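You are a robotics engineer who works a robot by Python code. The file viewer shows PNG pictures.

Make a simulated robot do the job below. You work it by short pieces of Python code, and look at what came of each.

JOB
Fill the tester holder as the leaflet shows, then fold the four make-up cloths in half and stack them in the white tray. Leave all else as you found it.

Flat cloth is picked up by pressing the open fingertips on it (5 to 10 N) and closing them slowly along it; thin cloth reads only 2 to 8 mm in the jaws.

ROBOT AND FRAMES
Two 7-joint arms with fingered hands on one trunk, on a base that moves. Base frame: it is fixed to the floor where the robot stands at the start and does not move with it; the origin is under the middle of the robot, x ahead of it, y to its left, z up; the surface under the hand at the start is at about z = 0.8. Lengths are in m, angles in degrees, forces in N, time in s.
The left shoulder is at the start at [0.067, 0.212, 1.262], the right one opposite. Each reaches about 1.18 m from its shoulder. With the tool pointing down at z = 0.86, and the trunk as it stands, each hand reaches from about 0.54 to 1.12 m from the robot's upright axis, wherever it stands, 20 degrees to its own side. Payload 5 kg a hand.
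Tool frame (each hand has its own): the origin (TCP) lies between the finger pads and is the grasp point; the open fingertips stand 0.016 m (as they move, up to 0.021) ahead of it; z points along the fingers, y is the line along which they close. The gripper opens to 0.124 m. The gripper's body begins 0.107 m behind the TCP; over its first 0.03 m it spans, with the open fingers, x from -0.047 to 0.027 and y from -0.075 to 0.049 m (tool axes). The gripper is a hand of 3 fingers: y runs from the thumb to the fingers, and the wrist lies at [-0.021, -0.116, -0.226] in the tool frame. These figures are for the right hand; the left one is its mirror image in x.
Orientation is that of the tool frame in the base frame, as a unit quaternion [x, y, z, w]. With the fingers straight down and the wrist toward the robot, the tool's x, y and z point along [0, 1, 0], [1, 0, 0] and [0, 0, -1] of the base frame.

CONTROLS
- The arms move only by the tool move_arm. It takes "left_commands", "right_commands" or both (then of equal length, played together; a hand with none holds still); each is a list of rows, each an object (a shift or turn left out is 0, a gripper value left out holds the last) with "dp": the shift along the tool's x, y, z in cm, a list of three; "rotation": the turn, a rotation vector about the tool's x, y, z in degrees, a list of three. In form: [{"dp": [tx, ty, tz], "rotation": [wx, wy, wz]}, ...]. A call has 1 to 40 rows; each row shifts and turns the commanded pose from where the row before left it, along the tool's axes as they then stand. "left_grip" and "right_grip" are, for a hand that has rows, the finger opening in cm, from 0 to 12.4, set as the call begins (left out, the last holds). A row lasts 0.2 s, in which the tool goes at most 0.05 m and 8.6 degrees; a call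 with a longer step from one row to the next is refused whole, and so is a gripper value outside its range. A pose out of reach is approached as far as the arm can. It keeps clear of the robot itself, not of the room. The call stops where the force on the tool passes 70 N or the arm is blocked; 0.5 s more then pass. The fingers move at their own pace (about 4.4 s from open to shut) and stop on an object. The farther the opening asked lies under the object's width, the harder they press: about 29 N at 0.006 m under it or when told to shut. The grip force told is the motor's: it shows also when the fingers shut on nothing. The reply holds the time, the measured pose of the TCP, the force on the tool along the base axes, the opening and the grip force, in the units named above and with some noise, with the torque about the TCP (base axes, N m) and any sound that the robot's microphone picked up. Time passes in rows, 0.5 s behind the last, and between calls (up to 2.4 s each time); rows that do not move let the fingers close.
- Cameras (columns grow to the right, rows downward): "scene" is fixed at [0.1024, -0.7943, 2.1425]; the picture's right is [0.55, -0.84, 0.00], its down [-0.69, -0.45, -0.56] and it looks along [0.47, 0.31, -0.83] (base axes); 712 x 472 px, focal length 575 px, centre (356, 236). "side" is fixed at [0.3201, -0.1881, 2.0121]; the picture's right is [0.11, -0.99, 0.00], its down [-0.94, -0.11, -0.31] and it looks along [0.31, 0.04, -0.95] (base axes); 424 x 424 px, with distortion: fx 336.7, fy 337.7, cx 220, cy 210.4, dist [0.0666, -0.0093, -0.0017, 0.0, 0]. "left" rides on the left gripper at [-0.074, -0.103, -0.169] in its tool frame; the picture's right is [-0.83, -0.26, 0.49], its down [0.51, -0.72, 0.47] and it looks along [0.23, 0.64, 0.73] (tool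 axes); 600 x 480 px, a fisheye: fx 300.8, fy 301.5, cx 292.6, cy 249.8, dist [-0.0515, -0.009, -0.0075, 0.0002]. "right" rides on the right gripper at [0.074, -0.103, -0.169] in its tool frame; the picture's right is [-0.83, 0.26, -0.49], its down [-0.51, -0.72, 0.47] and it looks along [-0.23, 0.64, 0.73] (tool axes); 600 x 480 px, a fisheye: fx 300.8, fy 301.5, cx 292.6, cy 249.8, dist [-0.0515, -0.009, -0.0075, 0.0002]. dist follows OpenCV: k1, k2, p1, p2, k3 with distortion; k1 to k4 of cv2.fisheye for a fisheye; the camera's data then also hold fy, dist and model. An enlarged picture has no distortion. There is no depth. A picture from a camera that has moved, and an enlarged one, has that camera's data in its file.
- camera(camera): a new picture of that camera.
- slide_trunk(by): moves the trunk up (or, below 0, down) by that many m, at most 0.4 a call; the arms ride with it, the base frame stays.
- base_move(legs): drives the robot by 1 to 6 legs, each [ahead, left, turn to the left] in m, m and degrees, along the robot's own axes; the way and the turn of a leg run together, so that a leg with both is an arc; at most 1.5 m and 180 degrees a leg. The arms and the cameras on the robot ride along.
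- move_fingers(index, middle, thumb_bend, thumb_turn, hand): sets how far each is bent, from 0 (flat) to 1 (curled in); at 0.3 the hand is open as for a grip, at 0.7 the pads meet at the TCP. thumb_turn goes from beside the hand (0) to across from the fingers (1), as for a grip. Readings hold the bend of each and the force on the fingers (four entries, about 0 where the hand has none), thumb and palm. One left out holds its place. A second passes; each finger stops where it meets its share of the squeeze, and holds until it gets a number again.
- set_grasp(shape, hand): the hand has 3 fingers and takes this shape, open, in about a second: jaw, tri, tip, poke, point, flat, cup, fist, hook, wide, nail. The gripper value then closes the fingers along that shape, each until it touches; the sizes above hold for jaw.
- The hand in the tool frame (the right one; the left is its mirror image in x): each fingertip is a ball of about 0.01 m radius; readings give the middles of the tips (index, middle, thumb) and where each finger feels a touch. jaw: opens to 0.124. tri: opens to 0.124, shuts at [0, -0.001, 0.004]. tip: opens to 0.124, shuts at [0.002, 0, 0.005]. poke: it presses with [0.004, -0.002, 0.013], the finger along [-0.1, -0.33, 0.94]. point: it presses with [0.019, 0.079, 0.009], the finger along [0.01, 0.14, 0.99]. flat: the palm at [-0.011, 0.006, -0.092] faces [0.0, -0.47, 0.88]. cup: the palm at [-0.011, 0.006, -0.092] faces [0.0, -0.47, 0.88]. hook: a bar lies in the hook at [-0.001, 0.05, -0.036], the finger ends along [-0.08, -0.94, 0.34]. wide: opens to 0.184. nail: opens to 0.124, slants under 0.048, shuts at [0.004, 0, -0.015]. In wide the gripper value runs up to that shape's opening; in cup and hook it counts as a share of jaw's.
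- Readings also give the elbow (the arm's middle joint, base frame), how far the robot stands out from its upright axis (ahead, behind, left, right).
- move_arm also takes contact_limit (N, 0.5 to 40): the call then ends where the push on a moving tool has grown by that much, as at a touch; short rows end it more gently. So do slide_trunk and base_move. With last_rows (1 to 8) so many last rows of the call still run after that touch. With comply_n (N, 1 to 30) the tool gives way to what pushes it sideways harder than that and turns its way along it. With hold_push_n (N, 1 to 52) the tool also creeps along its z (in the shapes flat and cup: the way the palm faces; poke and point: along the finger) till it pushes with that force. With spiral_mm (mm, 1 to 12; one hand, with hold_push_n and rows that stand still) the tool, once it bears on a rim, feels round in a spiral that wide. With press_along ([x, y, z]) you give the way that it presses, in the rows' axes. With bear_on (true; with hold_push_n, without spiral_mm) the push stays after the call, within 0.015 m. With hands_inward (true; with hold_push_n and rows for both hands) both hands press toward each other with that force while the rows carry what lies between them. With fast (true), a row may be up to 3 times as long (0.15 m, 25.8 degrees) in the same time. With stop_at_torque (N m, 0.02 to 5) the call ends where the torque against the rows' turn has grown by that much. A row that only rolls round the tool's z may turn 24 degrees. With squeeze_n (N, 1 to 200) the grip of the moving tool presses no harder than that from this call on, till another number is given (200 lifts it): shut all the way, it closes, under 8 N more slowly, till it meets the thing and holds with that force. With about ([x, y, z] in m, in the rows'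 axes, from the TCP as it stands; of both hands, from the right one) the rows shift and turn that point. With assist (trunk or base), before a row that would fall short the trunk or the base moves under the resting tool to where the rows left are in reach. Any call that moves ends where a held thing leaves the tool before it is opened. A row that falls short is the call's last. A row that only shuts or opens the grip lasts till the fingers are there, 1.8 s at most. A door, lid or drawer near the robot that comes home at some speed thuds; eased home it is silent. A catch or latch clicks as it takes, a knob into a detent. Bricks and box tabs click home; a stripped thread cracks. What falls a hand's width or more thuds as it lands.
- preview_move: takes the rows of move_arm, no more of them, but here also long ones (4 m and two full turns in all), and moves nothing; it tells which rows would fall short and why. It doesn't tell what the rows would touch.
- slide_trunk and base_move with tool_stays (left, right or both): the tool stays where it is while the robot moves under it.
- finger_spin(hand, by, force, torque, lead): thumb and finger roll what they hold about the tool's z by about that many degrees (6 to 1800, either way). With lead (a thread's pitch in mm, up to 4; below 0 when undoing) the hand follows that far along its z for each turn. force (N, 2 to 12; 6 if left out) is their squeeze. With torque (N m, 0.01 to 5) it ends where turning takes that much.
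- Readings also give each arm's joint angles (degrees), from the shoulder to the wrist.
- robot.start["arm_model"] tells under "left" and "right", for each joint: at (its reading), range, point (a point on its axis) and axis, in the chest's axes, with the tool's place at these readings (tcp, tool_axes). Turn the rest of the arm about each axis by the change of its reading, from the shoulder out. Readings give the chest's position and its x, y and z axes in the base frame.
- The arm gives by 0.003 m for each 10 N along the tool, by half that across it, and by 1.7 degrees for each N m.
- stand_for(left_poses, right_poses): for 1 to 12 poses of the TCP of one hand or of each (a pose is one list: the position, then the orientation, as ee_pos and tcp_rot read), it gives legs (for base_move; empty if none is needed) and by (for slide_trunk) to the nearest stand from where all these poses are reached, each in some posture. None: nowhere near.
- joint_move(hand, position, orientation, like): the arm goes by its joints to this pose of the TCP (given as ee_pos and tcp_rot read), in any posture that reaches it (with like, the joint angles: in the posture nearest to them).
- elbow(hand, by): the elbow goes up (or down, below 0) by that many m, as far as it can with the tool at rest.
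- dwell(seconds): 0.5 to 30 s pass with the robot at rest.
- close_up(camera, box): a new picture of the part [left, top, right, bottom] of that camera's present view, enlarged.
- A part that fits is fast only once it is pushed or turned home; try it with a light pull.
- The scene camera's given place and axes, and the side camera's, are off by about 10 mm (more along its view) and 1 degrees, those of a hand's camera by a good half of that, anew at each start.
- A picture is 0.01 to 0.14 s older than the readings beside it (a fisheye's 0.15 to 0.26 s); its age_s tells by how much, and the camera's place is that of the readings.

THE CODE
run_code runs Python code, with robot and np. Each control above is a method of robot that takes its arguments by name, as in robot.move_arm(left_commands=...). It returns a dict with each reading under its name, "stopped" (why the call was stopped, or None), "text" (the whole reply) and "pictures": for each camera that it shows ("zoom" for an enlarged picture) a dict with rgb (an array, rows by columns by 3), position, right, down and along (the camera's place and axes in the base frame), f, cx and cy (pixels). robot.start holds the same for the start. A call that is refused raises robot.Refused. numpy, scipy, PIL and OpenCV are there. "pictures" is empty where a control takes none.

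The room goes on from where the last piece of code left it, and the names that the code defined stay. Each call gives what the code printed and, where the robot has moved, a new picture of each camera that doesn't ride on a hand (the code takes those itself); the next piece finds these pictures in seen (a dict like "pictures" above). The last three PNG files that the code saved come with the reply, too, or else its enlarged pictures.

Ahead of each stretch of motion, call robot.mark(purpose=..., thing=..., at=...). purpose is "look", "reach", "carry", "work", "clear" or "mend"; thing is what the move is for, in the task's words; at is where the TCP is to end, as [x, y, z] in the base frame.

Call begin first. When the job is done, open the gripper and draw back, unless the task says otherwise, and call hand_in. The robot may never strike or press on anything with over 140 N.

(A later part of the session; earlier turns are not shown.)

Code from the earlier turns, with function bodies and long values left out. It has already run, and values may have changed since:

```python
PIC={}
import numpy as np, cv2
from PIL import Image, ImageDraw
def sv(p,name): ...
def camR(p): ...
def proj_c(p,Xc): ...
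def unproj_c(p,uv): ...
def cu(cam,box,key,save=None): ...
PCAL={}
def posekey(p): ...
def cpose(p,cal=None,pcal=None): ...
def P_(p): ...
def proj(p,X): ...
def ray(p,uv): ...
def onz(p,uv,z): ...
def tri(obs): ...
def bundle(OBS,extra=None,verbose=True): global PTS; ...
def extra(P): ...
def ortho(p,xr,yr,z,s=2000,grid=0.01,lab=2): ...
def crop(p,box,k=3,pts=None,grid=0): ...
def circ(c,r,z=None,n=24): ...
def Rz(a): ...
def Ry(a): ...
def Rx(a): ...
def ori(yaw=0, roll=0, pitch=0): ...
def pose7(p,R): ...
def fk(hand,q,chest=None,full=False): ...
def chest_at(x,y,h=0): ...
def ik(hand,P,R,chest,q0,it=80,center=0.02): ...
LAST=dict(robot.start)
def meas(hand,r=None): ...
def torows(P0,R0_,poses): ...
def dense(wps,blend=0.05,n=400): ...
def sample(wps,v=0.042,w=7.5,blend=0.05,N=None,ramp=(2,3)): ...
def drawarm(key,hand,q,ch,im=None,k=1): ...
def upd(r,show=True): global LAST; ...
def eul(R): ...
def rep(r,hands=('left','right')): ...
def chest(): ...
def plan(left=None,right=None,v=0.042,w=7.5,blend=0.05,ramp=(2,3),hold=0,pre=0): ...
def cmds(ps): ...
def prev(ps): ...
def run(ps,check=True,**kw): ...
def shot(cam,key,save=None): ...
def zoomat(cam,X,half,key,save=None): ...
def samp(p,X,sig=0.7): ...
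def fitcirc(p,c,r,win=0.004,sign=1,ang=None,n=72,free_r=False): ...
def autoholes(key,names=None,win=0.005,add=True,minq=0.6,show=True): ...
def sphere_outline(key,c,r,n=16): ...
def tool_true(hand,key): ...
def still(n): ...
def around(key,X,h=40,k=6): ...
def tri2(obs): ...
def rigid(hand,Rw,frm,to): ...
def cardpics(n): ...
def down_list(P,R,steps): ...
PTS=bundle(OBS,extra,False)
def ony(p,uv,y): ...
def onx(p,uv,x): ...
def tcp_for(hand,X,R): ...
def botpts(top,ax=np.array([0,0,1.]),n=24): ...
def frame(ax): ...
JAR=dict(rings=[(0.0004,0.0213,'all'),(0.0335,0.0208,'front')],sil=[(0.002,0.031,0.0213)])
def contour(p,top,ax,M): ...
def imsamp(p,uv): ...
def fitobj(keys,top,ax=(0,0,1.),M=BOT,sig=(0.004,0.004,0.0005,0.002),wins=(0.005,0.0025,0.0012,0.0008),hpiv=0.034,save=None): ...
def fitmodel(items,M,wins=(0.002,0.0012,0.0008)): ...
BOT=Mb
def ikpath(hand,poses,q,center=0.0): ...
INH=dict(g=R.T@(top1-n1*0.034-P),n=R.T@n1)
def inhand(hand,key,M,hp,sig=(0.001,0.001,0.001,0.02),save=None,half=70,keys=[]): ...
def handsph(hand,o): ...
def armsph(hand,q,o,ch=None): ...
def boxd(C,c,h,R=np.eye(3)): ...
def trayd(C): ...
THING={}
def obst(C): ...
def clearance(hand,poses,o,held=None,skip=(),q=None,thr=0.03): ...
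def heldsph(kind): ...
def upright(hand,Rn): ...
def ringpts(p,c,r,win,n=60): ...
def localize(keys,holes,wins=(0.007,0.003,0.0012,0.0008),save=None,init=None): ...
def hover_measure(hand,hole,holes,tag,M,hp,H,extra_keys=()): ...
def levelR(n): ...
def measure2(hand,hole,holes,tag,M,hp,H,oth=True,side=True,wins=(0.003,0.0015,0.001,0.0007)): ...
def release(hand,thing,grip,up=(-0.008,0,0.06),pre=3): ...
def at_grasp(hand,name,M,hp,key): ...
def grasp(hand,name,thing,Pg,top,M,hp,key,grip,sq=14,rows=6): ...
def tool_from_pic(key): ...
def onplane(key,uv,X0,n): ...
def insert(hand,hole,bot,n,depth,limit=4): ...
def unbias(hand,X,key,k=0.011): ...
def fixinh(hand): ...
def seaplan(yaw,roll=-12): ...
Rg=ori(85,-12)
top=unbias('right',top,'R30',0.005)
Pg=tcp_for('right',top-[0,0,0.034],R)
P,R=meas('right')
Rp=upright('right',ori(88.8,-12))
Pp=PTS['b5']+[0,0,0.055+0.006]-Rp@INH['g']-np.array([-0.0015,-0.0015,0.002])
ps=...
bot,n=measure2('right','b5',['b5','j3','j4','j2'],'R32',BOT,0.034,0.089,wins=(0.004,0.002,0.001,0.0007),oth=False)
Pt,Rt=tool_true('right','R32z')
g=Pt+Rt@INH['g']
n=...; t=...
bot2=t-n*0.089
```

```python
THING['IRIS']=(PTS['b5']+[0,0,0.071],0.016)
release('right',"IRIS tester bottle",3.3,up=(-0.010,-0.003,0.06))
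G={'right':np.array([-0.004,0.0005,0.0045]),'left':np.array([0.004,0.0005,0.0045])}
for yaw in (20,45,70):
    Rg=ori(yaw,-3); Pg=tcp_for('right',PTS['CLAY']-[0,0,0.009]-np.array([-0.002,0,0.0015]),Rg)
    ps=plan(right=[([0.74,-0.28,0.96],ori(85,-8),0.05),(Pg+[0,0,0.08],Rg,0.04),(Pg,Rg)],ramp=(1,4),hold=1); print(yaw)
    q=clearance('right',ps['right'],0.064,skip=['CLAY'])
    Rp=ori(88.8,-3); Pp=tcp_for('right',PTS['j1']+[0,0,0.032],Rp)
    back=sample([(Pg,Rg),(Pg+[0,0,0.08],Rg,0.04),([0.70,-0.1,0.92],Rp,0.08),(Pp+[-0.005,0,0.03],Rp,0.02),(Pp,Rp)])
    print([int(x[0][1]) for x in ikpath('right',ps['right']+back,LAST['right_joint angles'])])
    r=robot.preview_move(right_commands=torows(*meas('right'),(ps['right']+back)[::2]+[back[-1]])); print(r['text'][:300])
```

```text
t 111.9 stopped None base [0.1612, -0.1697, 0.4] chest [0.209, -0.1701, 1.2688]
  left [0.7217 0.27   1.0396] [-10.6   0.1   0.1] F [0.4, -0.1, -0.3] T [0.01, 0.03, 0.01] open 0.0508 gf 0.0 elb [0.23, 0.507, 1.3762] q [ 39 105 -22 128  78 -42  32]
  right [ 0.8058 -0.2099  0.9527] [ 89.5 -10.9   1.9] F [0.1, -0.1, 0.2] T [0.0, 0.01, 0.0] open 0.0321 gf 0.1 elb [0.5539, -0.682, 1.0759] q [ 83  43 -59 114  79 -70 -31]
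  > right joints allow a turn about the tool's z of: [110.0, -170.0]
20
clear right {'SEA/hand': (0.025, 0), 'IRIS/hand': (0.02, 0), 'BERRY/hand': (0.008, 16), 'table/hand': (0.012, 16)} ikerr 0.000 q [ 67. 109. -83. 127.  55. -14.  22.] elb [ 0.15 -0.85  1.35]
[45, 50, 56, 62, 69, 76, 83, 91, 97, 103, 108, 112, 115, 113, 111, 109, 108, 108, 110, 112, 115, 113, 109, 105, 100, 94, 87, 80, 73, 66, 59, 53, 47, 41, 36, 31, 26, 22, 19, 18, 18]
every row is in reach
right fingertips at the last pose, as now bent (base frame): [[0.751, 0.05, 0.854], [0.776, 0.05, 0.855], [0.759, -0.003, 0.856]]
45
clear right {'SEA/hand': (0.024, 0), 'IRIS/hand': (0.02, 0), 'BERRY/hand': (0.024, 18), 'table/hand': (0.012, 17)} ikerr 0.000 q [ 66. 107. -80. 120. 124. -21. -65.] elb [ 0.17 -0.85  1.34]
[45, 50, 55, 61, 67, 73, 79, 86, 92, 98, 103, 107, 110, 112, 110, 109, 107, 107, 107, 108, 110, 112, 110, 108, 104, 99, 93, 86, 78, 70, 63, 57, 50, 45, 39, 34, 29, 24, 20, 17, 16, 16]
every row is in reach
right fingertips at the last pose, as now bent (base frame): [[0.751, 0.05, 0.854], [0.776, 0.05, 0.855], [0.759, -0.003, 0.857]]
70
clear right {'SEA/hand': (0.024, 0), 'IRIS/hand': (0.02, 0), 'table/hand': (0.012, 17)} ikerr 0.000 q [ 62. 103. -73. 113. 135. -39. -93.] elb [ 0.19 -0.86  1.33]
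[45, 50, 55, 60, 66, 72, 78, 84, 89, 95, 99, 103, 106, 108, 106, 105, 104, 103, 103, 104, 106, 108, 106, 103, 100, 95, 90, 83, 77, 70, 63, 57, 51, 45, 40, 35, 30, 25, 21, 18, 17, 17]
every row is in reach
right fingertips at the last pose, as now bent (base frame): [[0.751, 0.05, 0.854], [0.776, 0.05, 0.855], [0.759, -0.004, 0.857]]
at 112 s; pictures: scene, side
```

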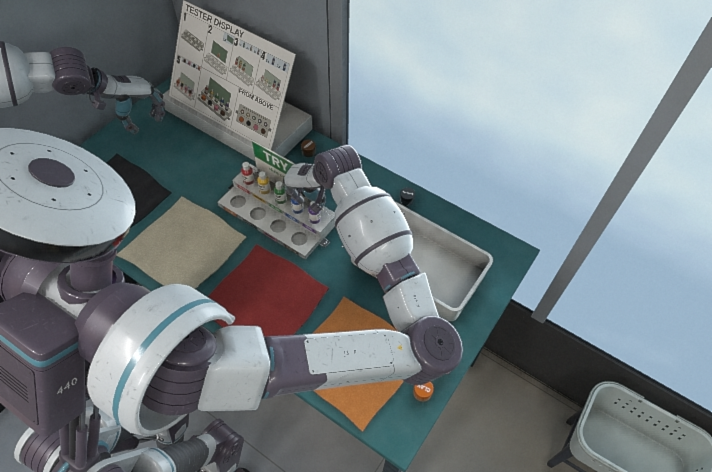

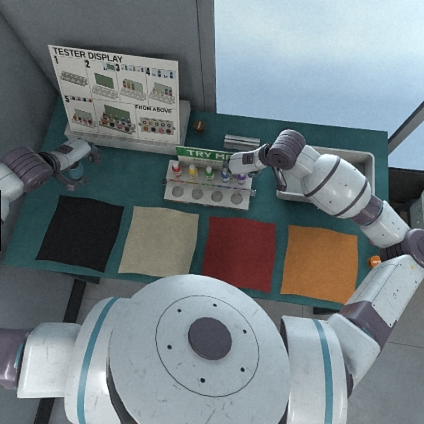

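```python
Rg=ori(55,-3); Pg=tcp_for('right',PTS['CLAY']-[0,0,0.009]-np.array([-0.002,0,0.0015]),Rg)
robot.mark(purpose="reach",thing="CLAY tester jar",at=Pg.tolist())
ps=plan(right=[([0.74,-0.28,0.96],ori(85,-8),0.05),(Pg+[0,0,0.08],Rg,0.04),(Pg+[0,0,0.004],Rg)],ramp=(1,4),hold=1)
clearance('right',ps['right'],0.066,skip=['CLAY']); run(ps,right_grip=6.6)
P,R=meas('right'); t0=PTS['CLAY']+[0.002,0,-0.0015]
zoomat('right',t0-[0,0,0.015],65,'R34','b.png')
t,n=fitobj('R34',t0,M=JAR,hpiv=0.009,sig=(0.004,0.004,0.001,0.002),wins=(0.007,0.004,0.002,0.0012,0.0008),save='a.png'); print(t-PTS['CLAY'])
zoomat('scene',PTS['b3']+[0,0,0.03],50,'S34','c.png');
```

```text
clear right {'SEA/hand': (0.024, 0), 'IRIS/hand': (0.02, 0), 'table/hand': (0.016, 16)} ikerr 0.000 q [ 66. 106. -78. 117. 131. -29. -78.] elb [ 0.17 -0.85  1.34]
preview 18 rows: every row is in reach
t 115.7 stopped None base [0.1612, -0.1697, 0.4] chest [0.2095, -0.1704, 1.2674]
  left [0.7218 0.2697 1.0399] [-10.6   0.1  -0.1] F [0.3, -0.1, 0.1] T [0.02, 0.05, 0.01] open 0.0508 gf 0.2 elb [0.23, 0.507, 1.3762] q [ 39 105 -22 128  78 -42  32]
  right [ 0.5714 -0.6947  0.8402] [54.8 -2.7  0.3] F [0.3, -0.1, 0.2] T [-0.07, 0.06, 0.04] open 0.0638 gf 0.0 elb [0.17, -0.8509, 1.3409] q [ 66 106 -78 118 130 -29 -77]
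  > right joints allow a turn about the tool's z of: [20.0, -160.0]
fit top [ 0.5747 -0.7005  0.8396] tilt deg [0.   0.01] inliers 56 of 72
[-0.0007 -0.0032 -0.0013]
at 116 s; pictures: scene, side, b.png, a.png, c.png
```

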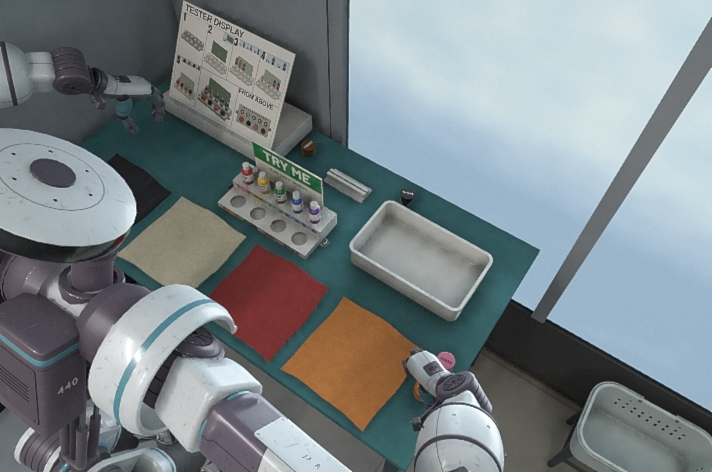

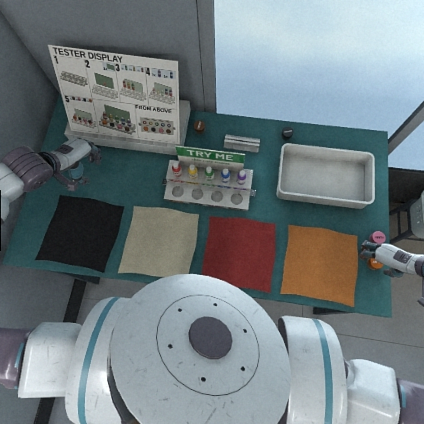

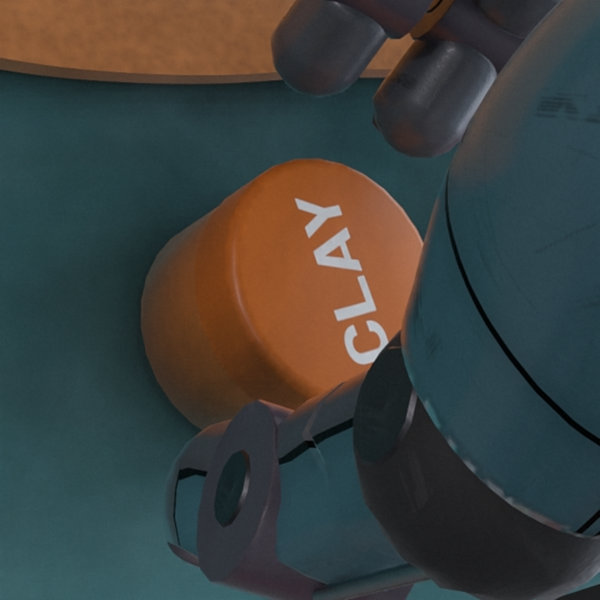

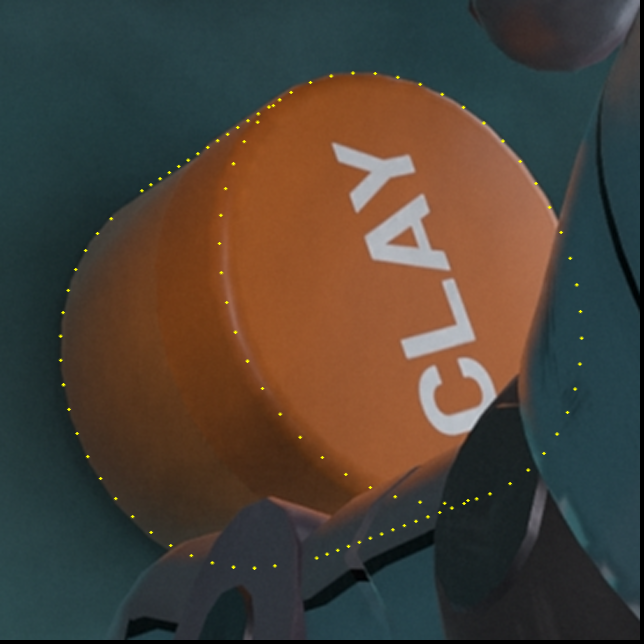

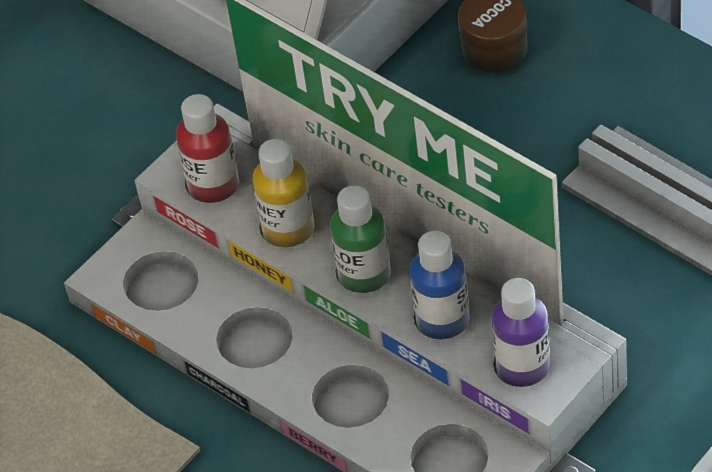

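```python
src=open('lib8.py').read().replace("""t=np.linspace(-lim,lim,22) if kind=='front' else np.linspace(0,2*np.pi,48,endpoint=False)""","""t=np.linspace(-lim,lim,30) if kind=='front' else (np.linspace(lim*1.25,2*np.pi-lim*1.25,30) if kind=='back' else np.linspace(0,2*np.pi,48,endpoint=False))""")
_b=BOT; exec(src); BOT=_b; open('lib8.py','w').write(src)
zoomat('right',PTS['BERRY']-[0,0,0.015],50,'R34b')
tb,_=fitobj('R34b',PTS['BERRY']+t-PTS['CLAY'],M=JAR,hpiv=0.009,sig=(0.004,0.004,0.001,0.002))
J0=dict(rings=[(0.0008,0.0213,'back'),(0.0335,0.0212,'front')],sil=[(0.002,0.012,0.0217),(0.016,0.031,0.0213)])
Mj,d=fitmodel([('R34',t),('R34b',tb),('R10c',np.array([1.0574,-0.3706,0.8412])),('L2c',PTS['CHAR']),('S0o',PTS['CLAY']),('S0o',PTS['BERRY']),('R1o',PTS['CLAY']),('R1o',PTS['BERRY']),('L1f',PTS['COCOA']),('D0o',PTS['BERRY']),('D0o',PTS['CLAY'])],J0)
print({k:[tuple(round(float(z),4) if not isinstance(z,str) else z for z in t_) for t_ in v] for k,v in Mj.items()},(d*1000).round(1))
JAR=Mj
t,n=fitobj('R34',t,M=JAR,hpiv=0.009,sig=(0.004,0.004,0.001,0.002),save='a.png'); fitobj('R34b',tb,M=JAR,hpiv=0.009,save='b.png')
P,R=meas('right'); Pg=tcp_for('right',t-[0,0,0.009],R); print(Pg-P)
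```

```text
fit top [ 0.6637 -0.713   0.8395] tilt deg [-0. -0.] inliers 16 of 23
{'rings': [(0.002, 0.0222, 'back'), (0.0337, 0.0218, 'front')], 'sil': [(0.002, 0.012, 0.0223), (0.016, 0.031, 0.022)]} [ 1.2 -0.3  1.2  0.3  1.5  0.6  1.7  0.5  0.9 -0.3  1.2 -0.7  0.7 -0.8  1.4 -1.2  1.2  0.3  0.7 -2.3  0.2 -2.1]
fit top [ 0.576  -0.7008  0.8395] tilt deg [-0.    0.01] inliers 55 of 69
fit top [ 0.6647 -0.7128  0.8395] tilt deg [-0.  0.] inliers 15 of 26
[ 0.0008 -0.004  -0.0054]
at 116 s; pictures: a.png, b.png
```

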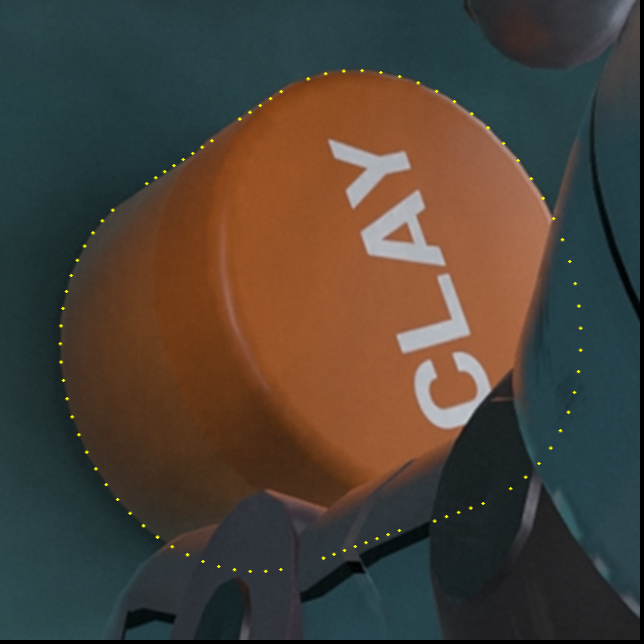

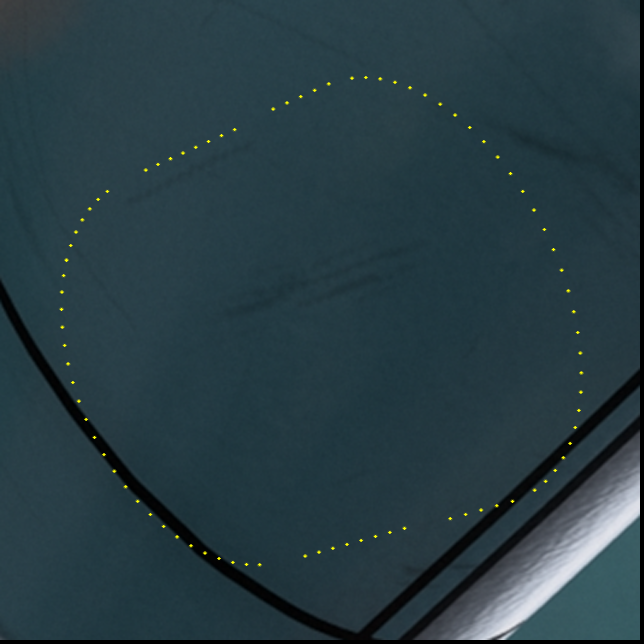

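```python
t=t-np.array([0.0006,0,0]); Pg=tcp_for('right',t-[0,0,0.0085],R)
grasp('right','CLAY',"CLAY tester jar",Pg,t,JAR,0.009,'R35',2.8,rows=7)
assert 0.034<LAST['right_opening']<0.046
P,R=meas('right')
INH['g'][2]=0.0045
Rp=upright('right',ori(88.8,-3)); Pp=PTS['j1']+[0,0,0.0255+0.007]-Rp@INH['g']-np.array([-0.002,-0.0015,0.0018]); print(Pp,eul(Rp))
ps=plan(right=[(P+[0,0,0.085],R,0.04),([0.70,-0.1,0.92],Rp,0.08),(Pp+[-0.006,0,0.035],Rp,0.02),(Pp,Rp)],ramp=(2,5),hold=2)
clearance('right',ps['right'],0.04,heldsph('j')); prev(ps)
```

```text
t 117.3 stopped None base [0.1612, -0.1697, 0.4] chest [0.2094, -0.1702, 1.2674]
  left [0.7217 0.2698 1.0398] [-10.6   0.1  -0.1] F [0.1, -0.1, 0.1] T [0.03, 0.02, 0.02] open 0.0508 gf 0.0 elb [0.23, 0.507, 1.3762] q [ 39 105 -22 128  78 -42  32]
  right [ 0.5716 -0.6986  0.8347] [54.8 -2.7  0.3] F [0.6, 0.0, 0.3] T [-0.08, 0.11, 0.06] open 0.0366 gf 9.7 elb [0.1721, -0.852, 1.3381] q [ 66 106 -79 117 131 -29 -78]
  > left_mean force: [0.22, -0.09, -0.02]
  > right_mean force: [0.55, 0.18, 0.33]
  > right_touch: [[0.005, 0.02, 0.0059], [-0.0133, 0.0212, 0.0063], [0.0002, -0.0206, 0.0037]]
  > right joints allow a turn about the tool's z of: [80.0, -150.0]
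[5.9, 4.3, 0.0, 0.0, 10.2, 0.0]
fit top [ 0.5751 -0.7015  0.8396] tilt deg [0.04 0.27] inliers 51 of 55
in hand [-4.333  -0.3487  4.3378] [-0.0459 -0.0015 -0.9989]
[0.7605 0.0259 0.859 ] [88.8041 -2.6296  0.0832]
clear right {'table/hand': (0.026, 0), 'table/held': (0.013, 0), 'holderU/held': (0.012, 25), 'holderU/hand': (0.012, 25), 'holderL/held': (0.006, 25), 'ROSE/held': (0.023, 25), 'holderL/hand': (0.019, 23), 'ROSE/hand': (0.025, 23)} ikerr 0.000 q [ 79.  18. -67. 101.  65. -69. -18.] elb [ 0.61 -0.49  0.99]
preview 26 rows: every row is in reach
at 117 s; pictures: scene, side, c.png
```

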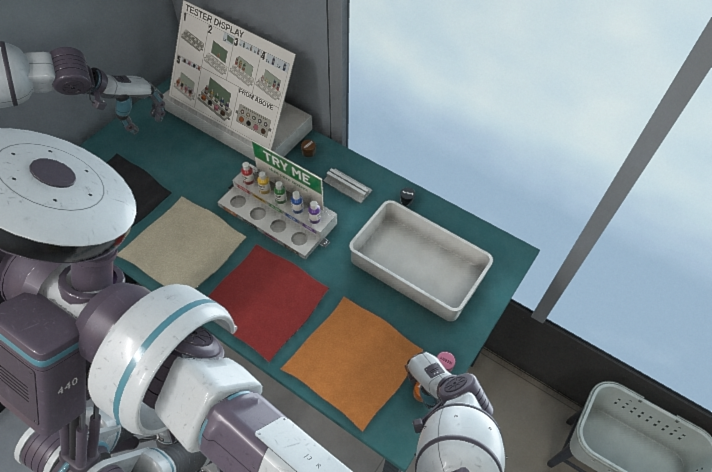

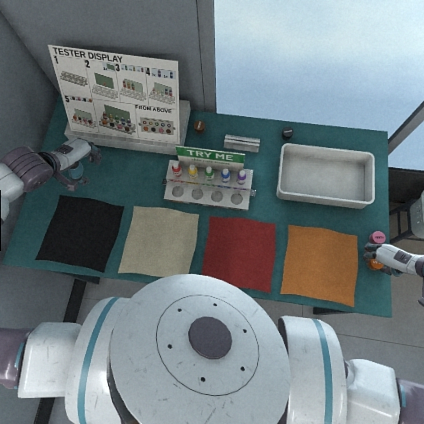

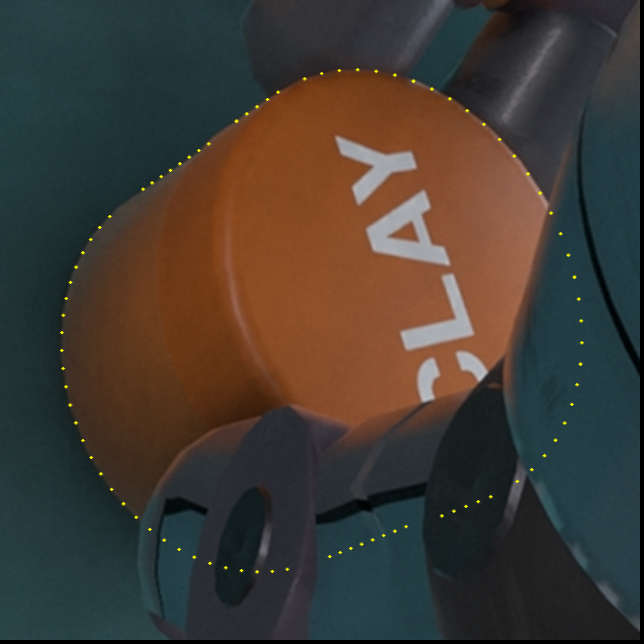

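```python
robot.mark(purpose="carry",thing="CLAY tester jar",at=(Pp-[0,0,0.017]).tolist())
run(ps,check=False)
def measure3(hand,hole,holes,tag,M,hp,H,cams=('o','d','s'),wins=(0.004,0.002,0.001,0.0007)):
    P,R=meas(hand); o='left' if hand=='right' else 'right'
    zoomat(hand,P+R@(INH['g']-INH['n']*0.011),70,tag+'z'); zoomat(hand,PTS[hole]+[0.01,-0.05,-0.01],100,tag+'w')
    localize([tag+'z',tag+'w'],holes,save='b.png'); keys=[tag+'z']; c=PTS[hole]+[0,0,H/2]
    if 'o' in cams:
        zoomat(o,c,32,tag+'o'); keys.append(tag+'o')
        if posekey(PIC[tag+'o']) not in PCAL:
            near=[k for k in PCAL if k[0]==o and np.abs(np.array(k[1:])-PIC[tag+'o']['position']).max()<0.002]; PCAL[posekey(PIC[tag+'o'])]=PCAL[near[-1]]
    if 'd' in cams: zoomat('side',c,36,tag+'d'); keys.append(tag+'d')
    if 's' in cams: zoomat('scene',c,40,tag+'s'); keys.append(tag+'s')
    Pt,Rt=tool_true(hand,tag+'z'); n=Rt@INH['n']; g=Pt+Rt@INH['g']; print('tool true - told',((Pt-P)*1000).round(1))
    t,n=fitobj(keys,g+n*hp,n,M=M,sig=(0.0015,0.0015,0.0015,0.008),wins=wins,hpiv=hp,save='a.png')
    INH.update(g=Rt.T@(t-n*hp-Pt),n=Rt.T@n); bot=t-n*H; print('bottom - hole (mm)',((bot-PTS[hole])*1000).round(2),'in hand',(INH['g']*1000).round(1))
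    return bot,n
bot,n=measure3('right','j1',['j1','j2','j3'],'R36',JAR,0.009,0.0345)
```

```text
t 122.6 stopped None base [0.1612, -0.1696, 0.4] chest [0.2091, -0.1701, 1.2682]
  left [0.7217 0.2701 1.0397] [-10.6   0.1  -0.1] F [-0.2, -0.1, 0.0] T [0.01, -0.02, 0.03] open 0.0508 gf 0.1 elb [0.23, 0.507, 1.3762] q [ 39 105 -22 128  78 -42  32]
  right [0.7607 0.0261 0.8593] [88.7 -2.9  0.1] F [0.1, -0.1, -0.6] T [0.01, 0.03, 0.01] open 0.0357 gf 10.2 elb [0.6118, -0.4939, 0.9941] q [ 79  18 -68 102  65 -68 -18]
  > left_mean force: [0.1, -0.12, 0.02]
  > right_mean force: [0.21, -0.12, -0.62]
  > right_touch: [[0.0048, 0.0201, 0.006], [-0.0136, 0.021, 0.0062], [-0.0008, -0.0215, 0.0045]]
  > right joints allow a turn about the tool's z of: [130.0, -170.0]
localize [-1.2 -2.5  2.3] [0.07 0.17 0.09] inliers 125 of 168
tool true - told [-1.9 -2.2  2.2]
fit top [0.7627 0.0226 0.8664] tilt deg [ 0.11 -0.2 ] inliers 197 of 248
bottom - hole (mm) [-0.45 -1.24  7.92] in hand [-3.7 -1.2  4.2]
at 123 s; pictures: scene, side, b.png
```

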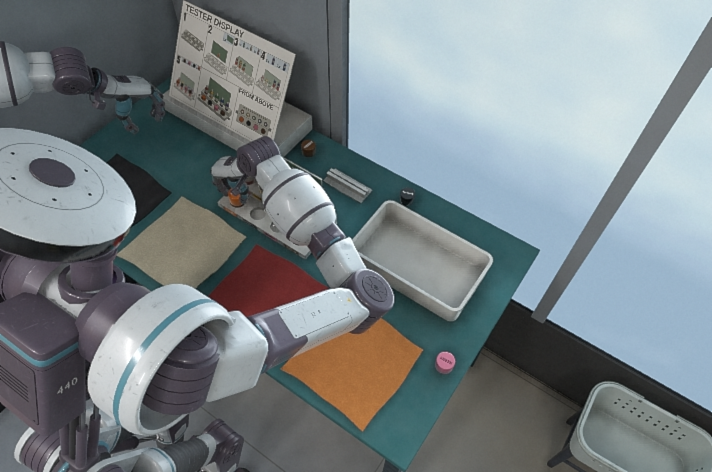

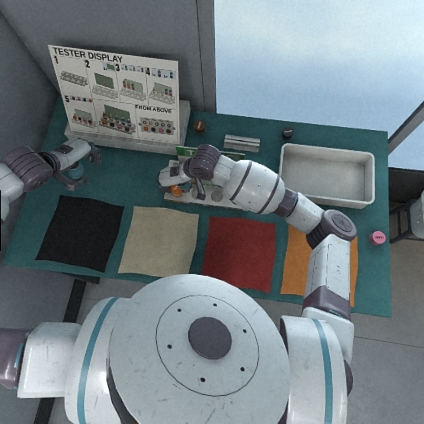

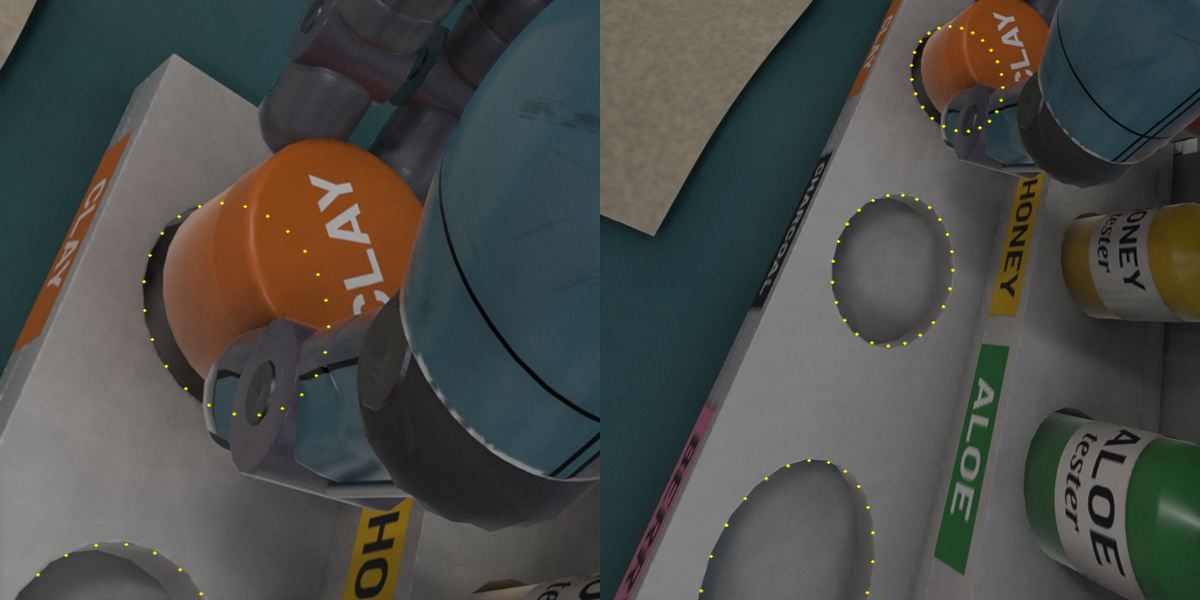

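```python
a=np.asarray(Image.open('a.png')); sv(np.vstack([a[:,:1288],a[:,1288:]]),'c.png')
```

```text
at 123 s; pictures: c.png
```

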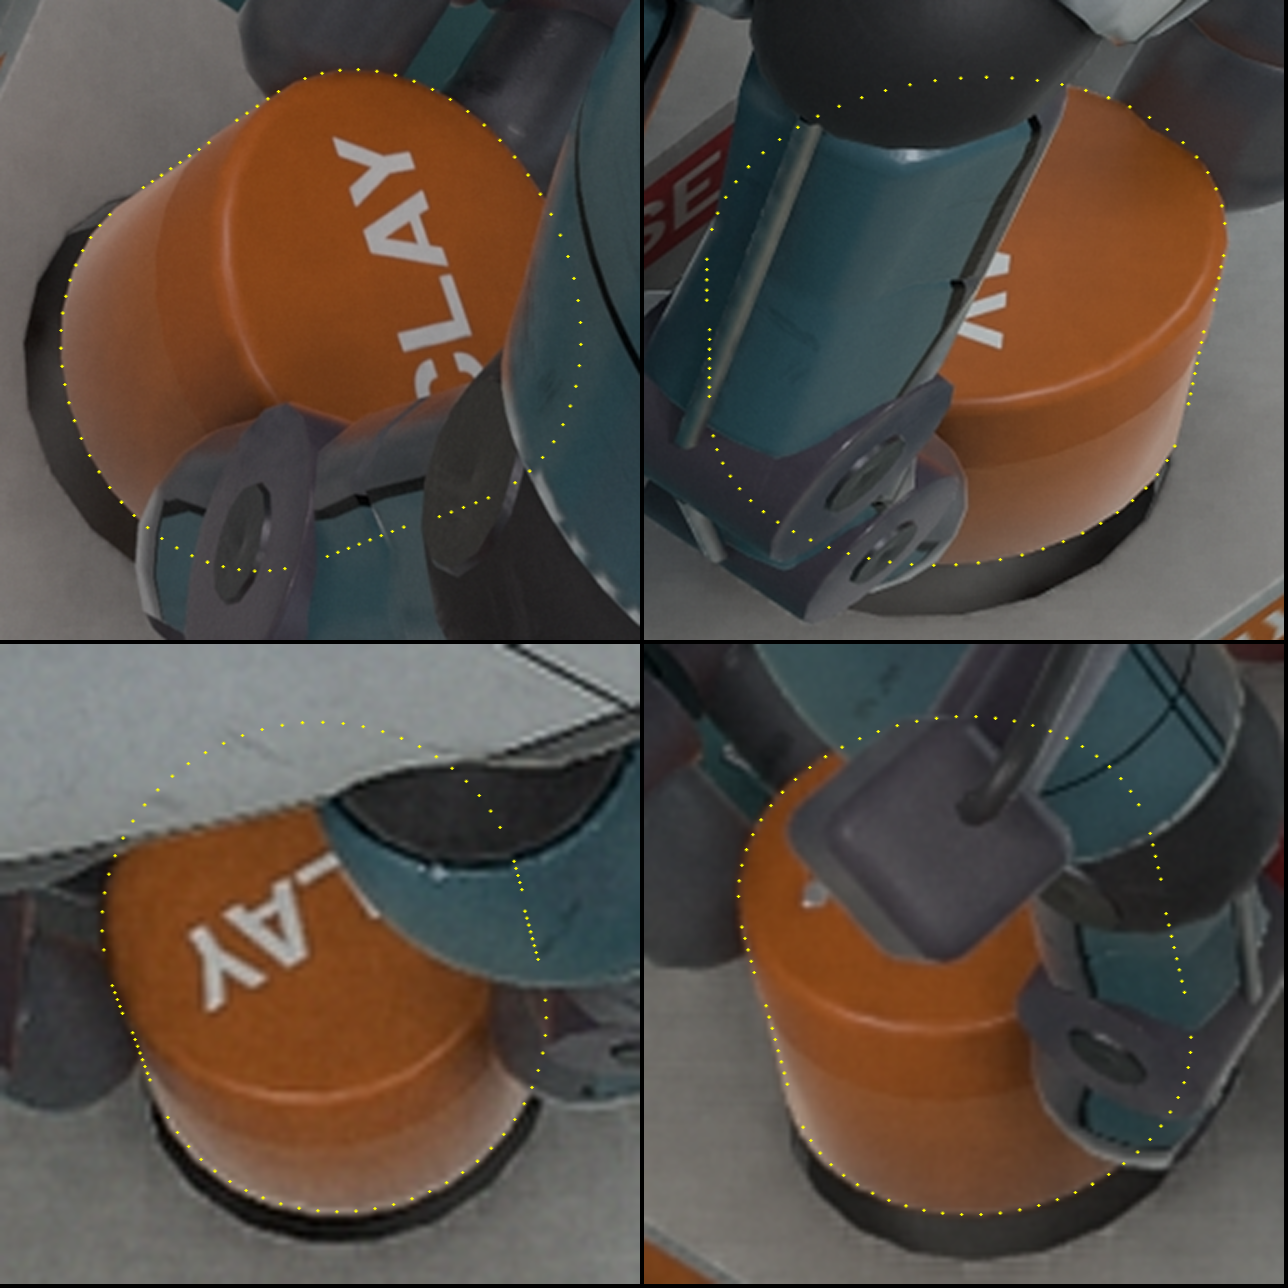

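```python
def insert(hand,hole,bot,n,depth,limit=4):
    P,R=meas(hand); h=bot[2]-PTS[hole][2]
    Pn,Rn=rigid(hand,levelR(n),bot,PTS[hole]+[0,0,h])
    a=max(h-0.0025,0.0)
    steps=[a*0.3,a*0.35,a*0.35,0.001,0.001,0.0015,0.002]; rest=depth-0.003-0.004
    k=max(int(np.ceil(rest/0.004)),1); steps+=[rest/k]*k+[0.0018]*6
    r=run({hand:down_list(Pn,Rn,steps)},check=False,contact_limit=limit)
    d=(meas(hand)[0]-P); dd=-d[2]-h; print('cmd xy',((Pn-P)[:2]*1000).round(1),'went',(d*1000).round(1),'depth in hole %.1f mm'%(dd*1000)); return dd
dd=insert('right','j1',bot-[0.0002,0,0],np.array([0,0,1.]),0.010)
zoomat('left',PTS['j1']+[0,0,0.01],35,'L37','b.png'); zoomat('right',PTS['j1']+[0,0,0.01],70,'R37','a.png'); print(LAST['right_finger forces'])
```

```text
t 125.8 stopped stopped in row 13 (right hand): the force on the tool changed by as much as was asked; the commanded pose now lies on the row's line, as far along as the tool got base [0.1612, -0.1697, 0.4] chest [0.2089, -0.1704, 1.2682]
  left [0.7215 0.2698 1.0398] [-10.6   0.1  -0.1] F [0.2, 0.1, -0.1] T [-0.02, 0.02, 0.0] open 0.0508 gf 0.2 elb [0.23, 0.507, 1.3762] q [ 39 105 -22 128  78 -42  32]
  right [0.7613 0.0277 0.8413] [88.7 -2.9  0.1] F [-0.1, 0.3, 0.7] T [-0.02, 0.0, 0.0] open 0.035 gf 12.6 elb [0.6072, -0.492, 0.9859] q [ 78  18 -68 100  64 -67 -18]
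  > right_touch: [[0.0054, 0.0198, 0.0052], [-0.0133, 0.0203, 0.0054], [-0.0013, -0.0213, 0.0041]]
  > right joints allow a turn about the tool's z of: [110.0, -170.0]
  > stopped in row 13 (right hand): the force on the tool changed by as much as was asked; the commanded pose now lies on the row's line, as far along as the tool got
cmd xy [0.7 1.2] went [  0.6   1.6 -18. ] depth in hole 10.1 mm
[7.0, 5.3, 0.1, 0.1, 11.7, 0.0]
at 126 s; pictures: scene, side, b.png, a.png
```

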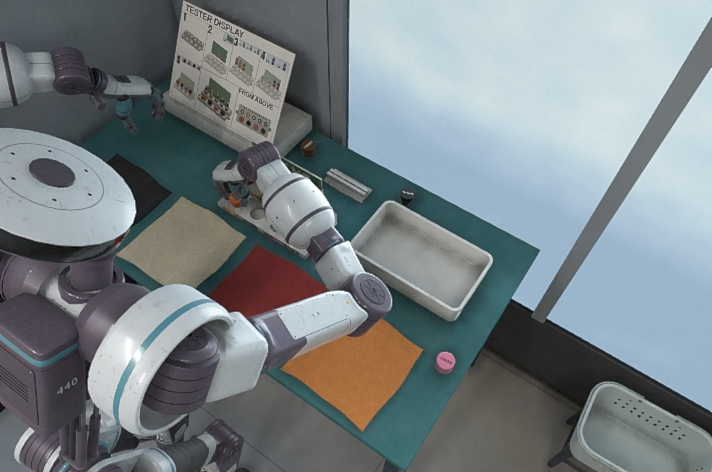

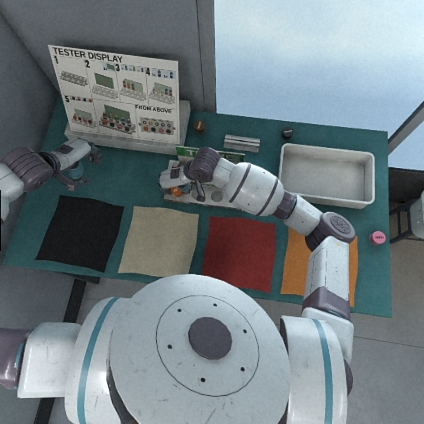

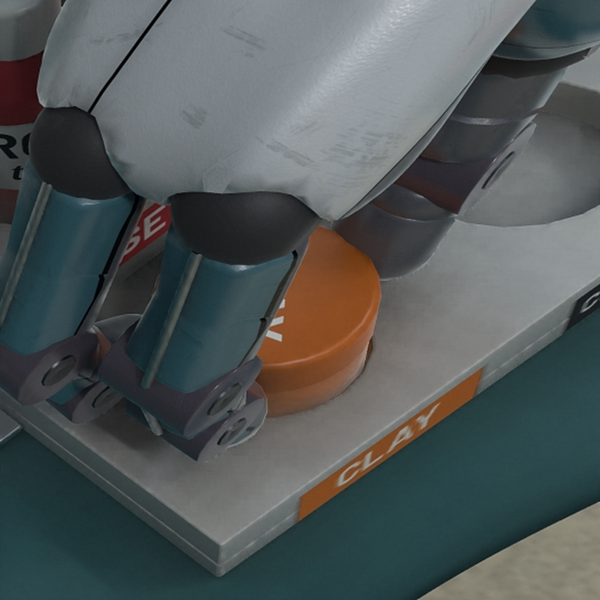

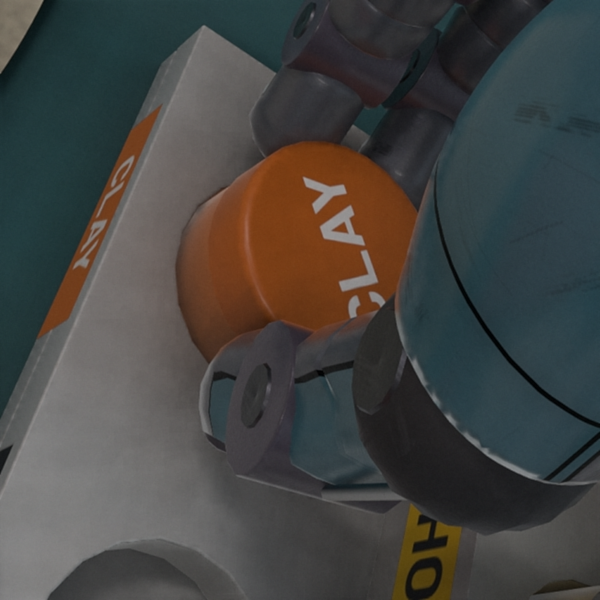

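```python
THING['CLAY']=(PTS['j1']+[0,0,0.0245],0.022)
release('right',"CLAY tester jar",5.0,up=(-0.006,-0.004,0.04))
Rg=ori(70,-3); Pg=tcp_for('right',PTS['CHAR']-[0,0,0.0085]-np.array([-0.002,0.0005,0.0018]),Rg)
robot.mark(purpose="reach",thing="CHARCOAL tester jar",at=Pg.tolist())
ps=plan(right=[([0.745,-0.04,0.92],ori(88,-3),0.04),([0.77,-0.33,0.975],ori(78,-3),0.09),(Pg+[0,0,0.125],Rg,0.05),(Pg+[0,0,0.003],Rg)],ramp=(1,4),hold=1)
clearance('right',ps['right'],0.066,skip=['CHAR']); prev(ps)
```

```text
t 128.6 stopped None base [0.1612, -0.1697, 0.4] chest [0.2089, -0.1704, 1.2682]
  left [0.7216 0.2698 1.0399] [-10.6   0.1  -0.1] F [0.4, 0.0, -0.2] T [0.0, 0.04, 0.0] open 0.0508 gf 0.0 elb [0.23, 0.507, 1.3762] q [ 39 105 -22 128  78 -42  32]
  right [0.7555 0.0232 0.8809] [88.7 -2.9 -0. ] F [-0.1, 0.0, -0.3] T [0.03, 0.0, 0.0] open 0.0502 gf 0.0 elb [0.6151, -0.4961, 1.0] q [ 80  18 -67 104  65 -70 -16]
  > right joints allow a turn about the tool's z of: [100.0, -170.0]
clear right {'CLAY/hand': (0.028, 0), 'ALOE/hand': (0.025, 4), 'SEA/hand': (0.024, 5), 'IRIS/hand': (0.027, 7), 'table/hand': (0.015, 19)} ikerr 0.000 q [ 84.  33. -52.  63.  85. -68. -55.] elb [ 0.6  -0.61  1.06]
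preview 21 rows: every row is in reach
at 129 s; pictures: scene, side
```

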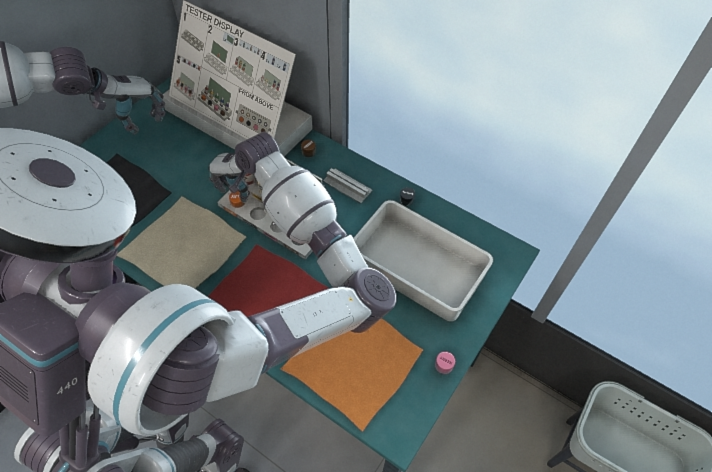

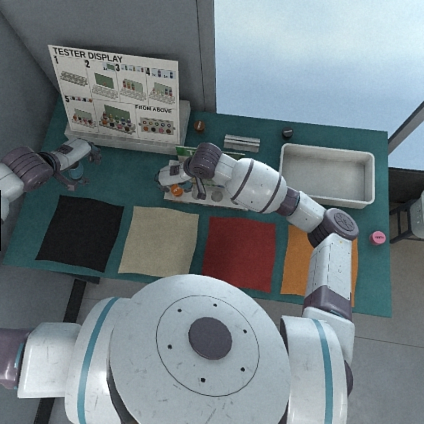

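```python
run(ps,check=False,right_grip=6.6)
def at_jar(name,key,off):
    t0=PTS[name]+np.array(off); zoomat('right',t0-[0,0,0.015],65,key,'b.png')
    t,n=fitobj(key,t0,M=JAR,hpiv=0.009,sig=(0.004,0.004,0.001,0.002),wins=(0.007,0.004,0.002,0.0012,0.0008),save='a.png'); print(t-PTS[name])
    P,R=meas('right'); Pg=tcp_for('right',t-[0,0,0.0085],R); print('shift',(Pg-P)*1000); return t,Pg
t,Pg=at_jar('CHAR','R38',[0.002,-0.0005,-0.0018])
```

```text
t 133.0 stopped None base [0.1612, -0.1697, 0.4] chest [0.2088, -0.1703, 1.269]
  left [0.7216 0.2698 1.0399] [-10.6   0.1  -0.1] F [0.3, 0.0, 0.3] T [0.02, 0.07, 0.01] open 0.0508 gf 0.2 elb [0.23, 0.507, 1.3762] q [ 39 105 -22 128  78 -42  32]
  right [ 1.0511 -0.3724  0.8375] [69.9 -2.9 -0. ] F [0.1, 0.2, 0.0] T [-0.05, 0.02, 0.01] open 0.0643 gf 0.2 elb [0.596, -0.611, 1.0561] q [ 83  32 -52  63  85 -68 -55]
  > right joints allow a turn about the tool's z of: [160.0, -50.0]
fit top [ 1.0558 -0.3745  0.8387] tilt deg [ 0. -0.] inliers 51 of 69
[ 0.0031 -0.0021 -0.0022]
shift [ 0.5988 -1.1018 -2.9986]
at 133 s; pictures: scene, side, b.png, a.png
```

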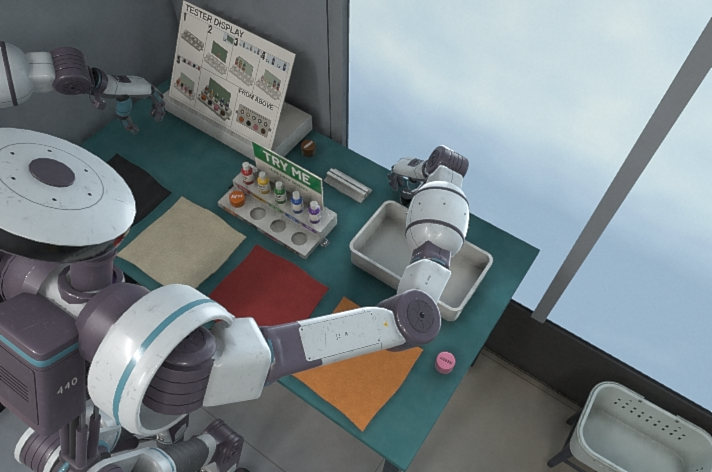

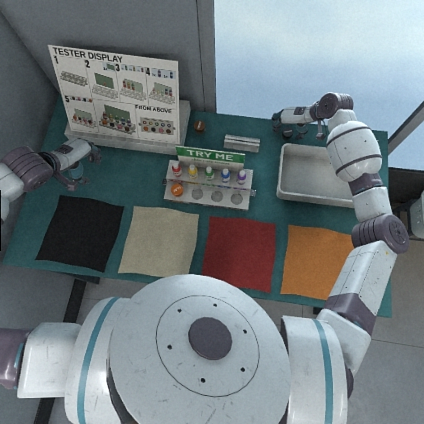

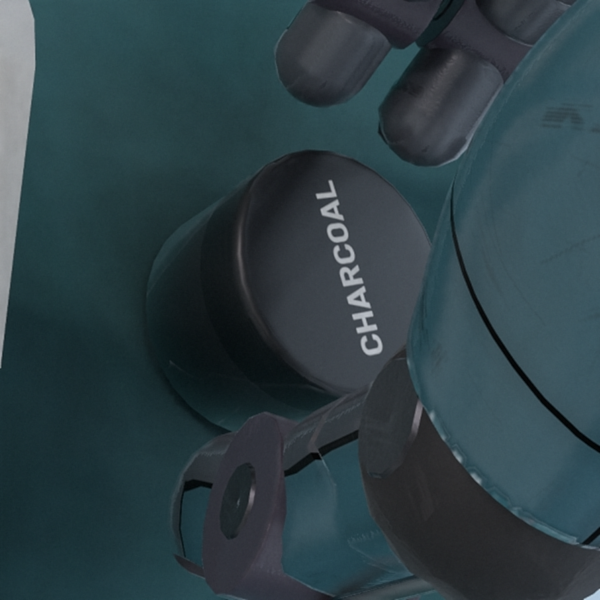

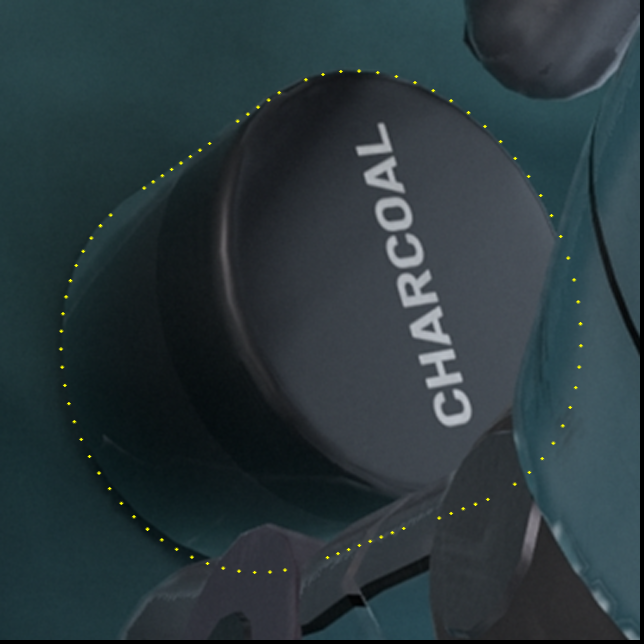

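```python
def jar_hover(hole):
    Rp=upright('right',ori(88.8,-3)); Pp=PTS[hole]+[0,0,0.0255+0.005]-Rp@INH['g']-np.array([-0.002,-0.002,0.002]); print(Pp,eul(Rp)); return Pp,Rp
def quad():
    a=np.asarray(Image.open('a.png'))
    if a.shape[1]>2000: sv(np.vstack([a[:,:1288],a[:,1288:]]),'a.png')
grasp('right','CHAR',"CHARCOAL tester jar",Pg,t,JAR,0.009,'R39',2.8,rows=7)
assert 0.033<LAST['right_opening']<0.046
P,R=meas('right'); Pp,Rp=jar_hover('j2')
robot.mark(purpose="carry",thing="CHARCOAL tester jar",at=(Pp-[0,0,0.015]).tolist())
ps=plan(right=[(P+[0,0,0.125],R,0.045),([0.745,-0.34,0.96],ori(82,-3),0.08),([0.735,-0.12,0.925],Rp,0.05),(Pp+[-0.006,-0.006,0.03],Rp,0.02),(Pp,Rp)],ramp=(2,5),hold=2)
clearance('right',ps['right'],0.04,heldsph('j')); run(ps)
bot,n=measure3('right','j2',['j2','j3','j4'],'R40',JAR,0.009,0.0345); quad()
```

```text
t 134.5 stopped None base [0.1612, -0.1697, 0.4] chest [0.2088, -0.1703, 1.2689]
  left [0.7217 0.2698 1.0398] [-10.6   0.1  -0.1] F [0.3, 0.0, 0.0] T [0.0, 0.05, 0.0] open 0.0508 gf 0.1 elb [0.23, 0.507, 1.3762] q [ 39 105 -22 128  78 -42  32]
  right [ 1.0516 -0.3729  0.8347] [70.1 -2.9 -0. ] F [0.2, -0.1, 0.0] T [-0.04, 0.02, 0.02] open 0.0364 gf 10.0 elb [0.5959, -0.6108, 1.055] q [ 83  32 -52  62  85 -68 -55]
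  > left_mean force: [0.26, -0.11, 0.0]
  > right_mean force: [0.38, 0.21, 0.11]
  > right_touch: [[0.0045, 0.0185, 0.0061], [-0.0136, 0.0207, 0.0051], [-0.0008, -0.0211, 0.0037]]
  > right joints allow a turn about the tool's z of: [160.0, -50.0]
[4.6, 3.1, 0.0, 0.0, 8.3, 0.0]
fit top [ 1.0564 -0.3755  0.8386] tilt deg [ 0.14 -0.3 ] inliers 42 of 46
in hand [-5.1134 -0.817   5.3692] [-0.0547 -0.0033 -0.9985]
[ 0.7581 -0.0475  0.8576] [88.81   -3.1379  0.1875]
clear right {'table/hand': (0.026, 0), 'table/held': (0.012, 0), 'holderU/held': (0.012, 22), 'HONEY/hand': (0.024, 20), 'holderU/hand': (0.013, 22), 'holderL/held': (0.003, 20), 'CLAY/hand': (0.011, 22), 'HONEY/held': (0.026, 22), 'holderL/hand': (0.018, 22), 'CLAY/held': (0.028, 20)} ikerr 0.000 q [ 76.  25. -64. 107.  67. -69. -21.] elb [ 0.58 -0.56  0.99]
preview 23 rows: every row is in reach
t 139.2 stopped None base [0.1612, -0.1697, 0.4] chest [0.2092, -0.1703, 1.2683]
  left [0.7216 0.2699 1.0398] [-10.6   0.1  -0.1] F [0.2, 0.1, 0.0] T [-0.01, 0.03, 0.0] open 0.0508 gf 0.0 elb [0.23, 0.507, 1.3762] q [ 39 105 -22 128  78 -42  32]
  right [ 0.7584 -0.0468  0.8575] [88.7 -3.1  0.2] F [0.1, 0.3, -0.7] T [-0.04, 0.02, 0.01] open 0.0348 gf 9.6 elb [0.5849, -0.5551, 0.9901] q [ 76  25 -64 107  67 -69 -21]
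  > left_mean force: [0.36, -0.08, 0.07]
  > right_mean force: [0.27, 0.25, -0.82]
  > right_touch: [[0.0048, 0.0192, 0.0058], [-0.0124, 0.0213, 0.005], [-0.0017, -0.0213, 0.0048]]
  > right joints allow a turn about the tool's z of: [140.0, -170.0]
localize [-1.5 -1.8  1.5] [-0.03  0.16  0.  ] inliers 124 of 161
tool true - told [-2.  -1.9  1.2]
fit top [ 0.7612 -0.05    0.8629] tilt deg [ 0.14 -0.05] inliers 191 of 253
bottom - hole (mm) [-0.36  0.51  4.44] in hand [-4.5 -1.2  5. ]
at 139 s; pictures: scene, side, c.png, b.png, a.png
```

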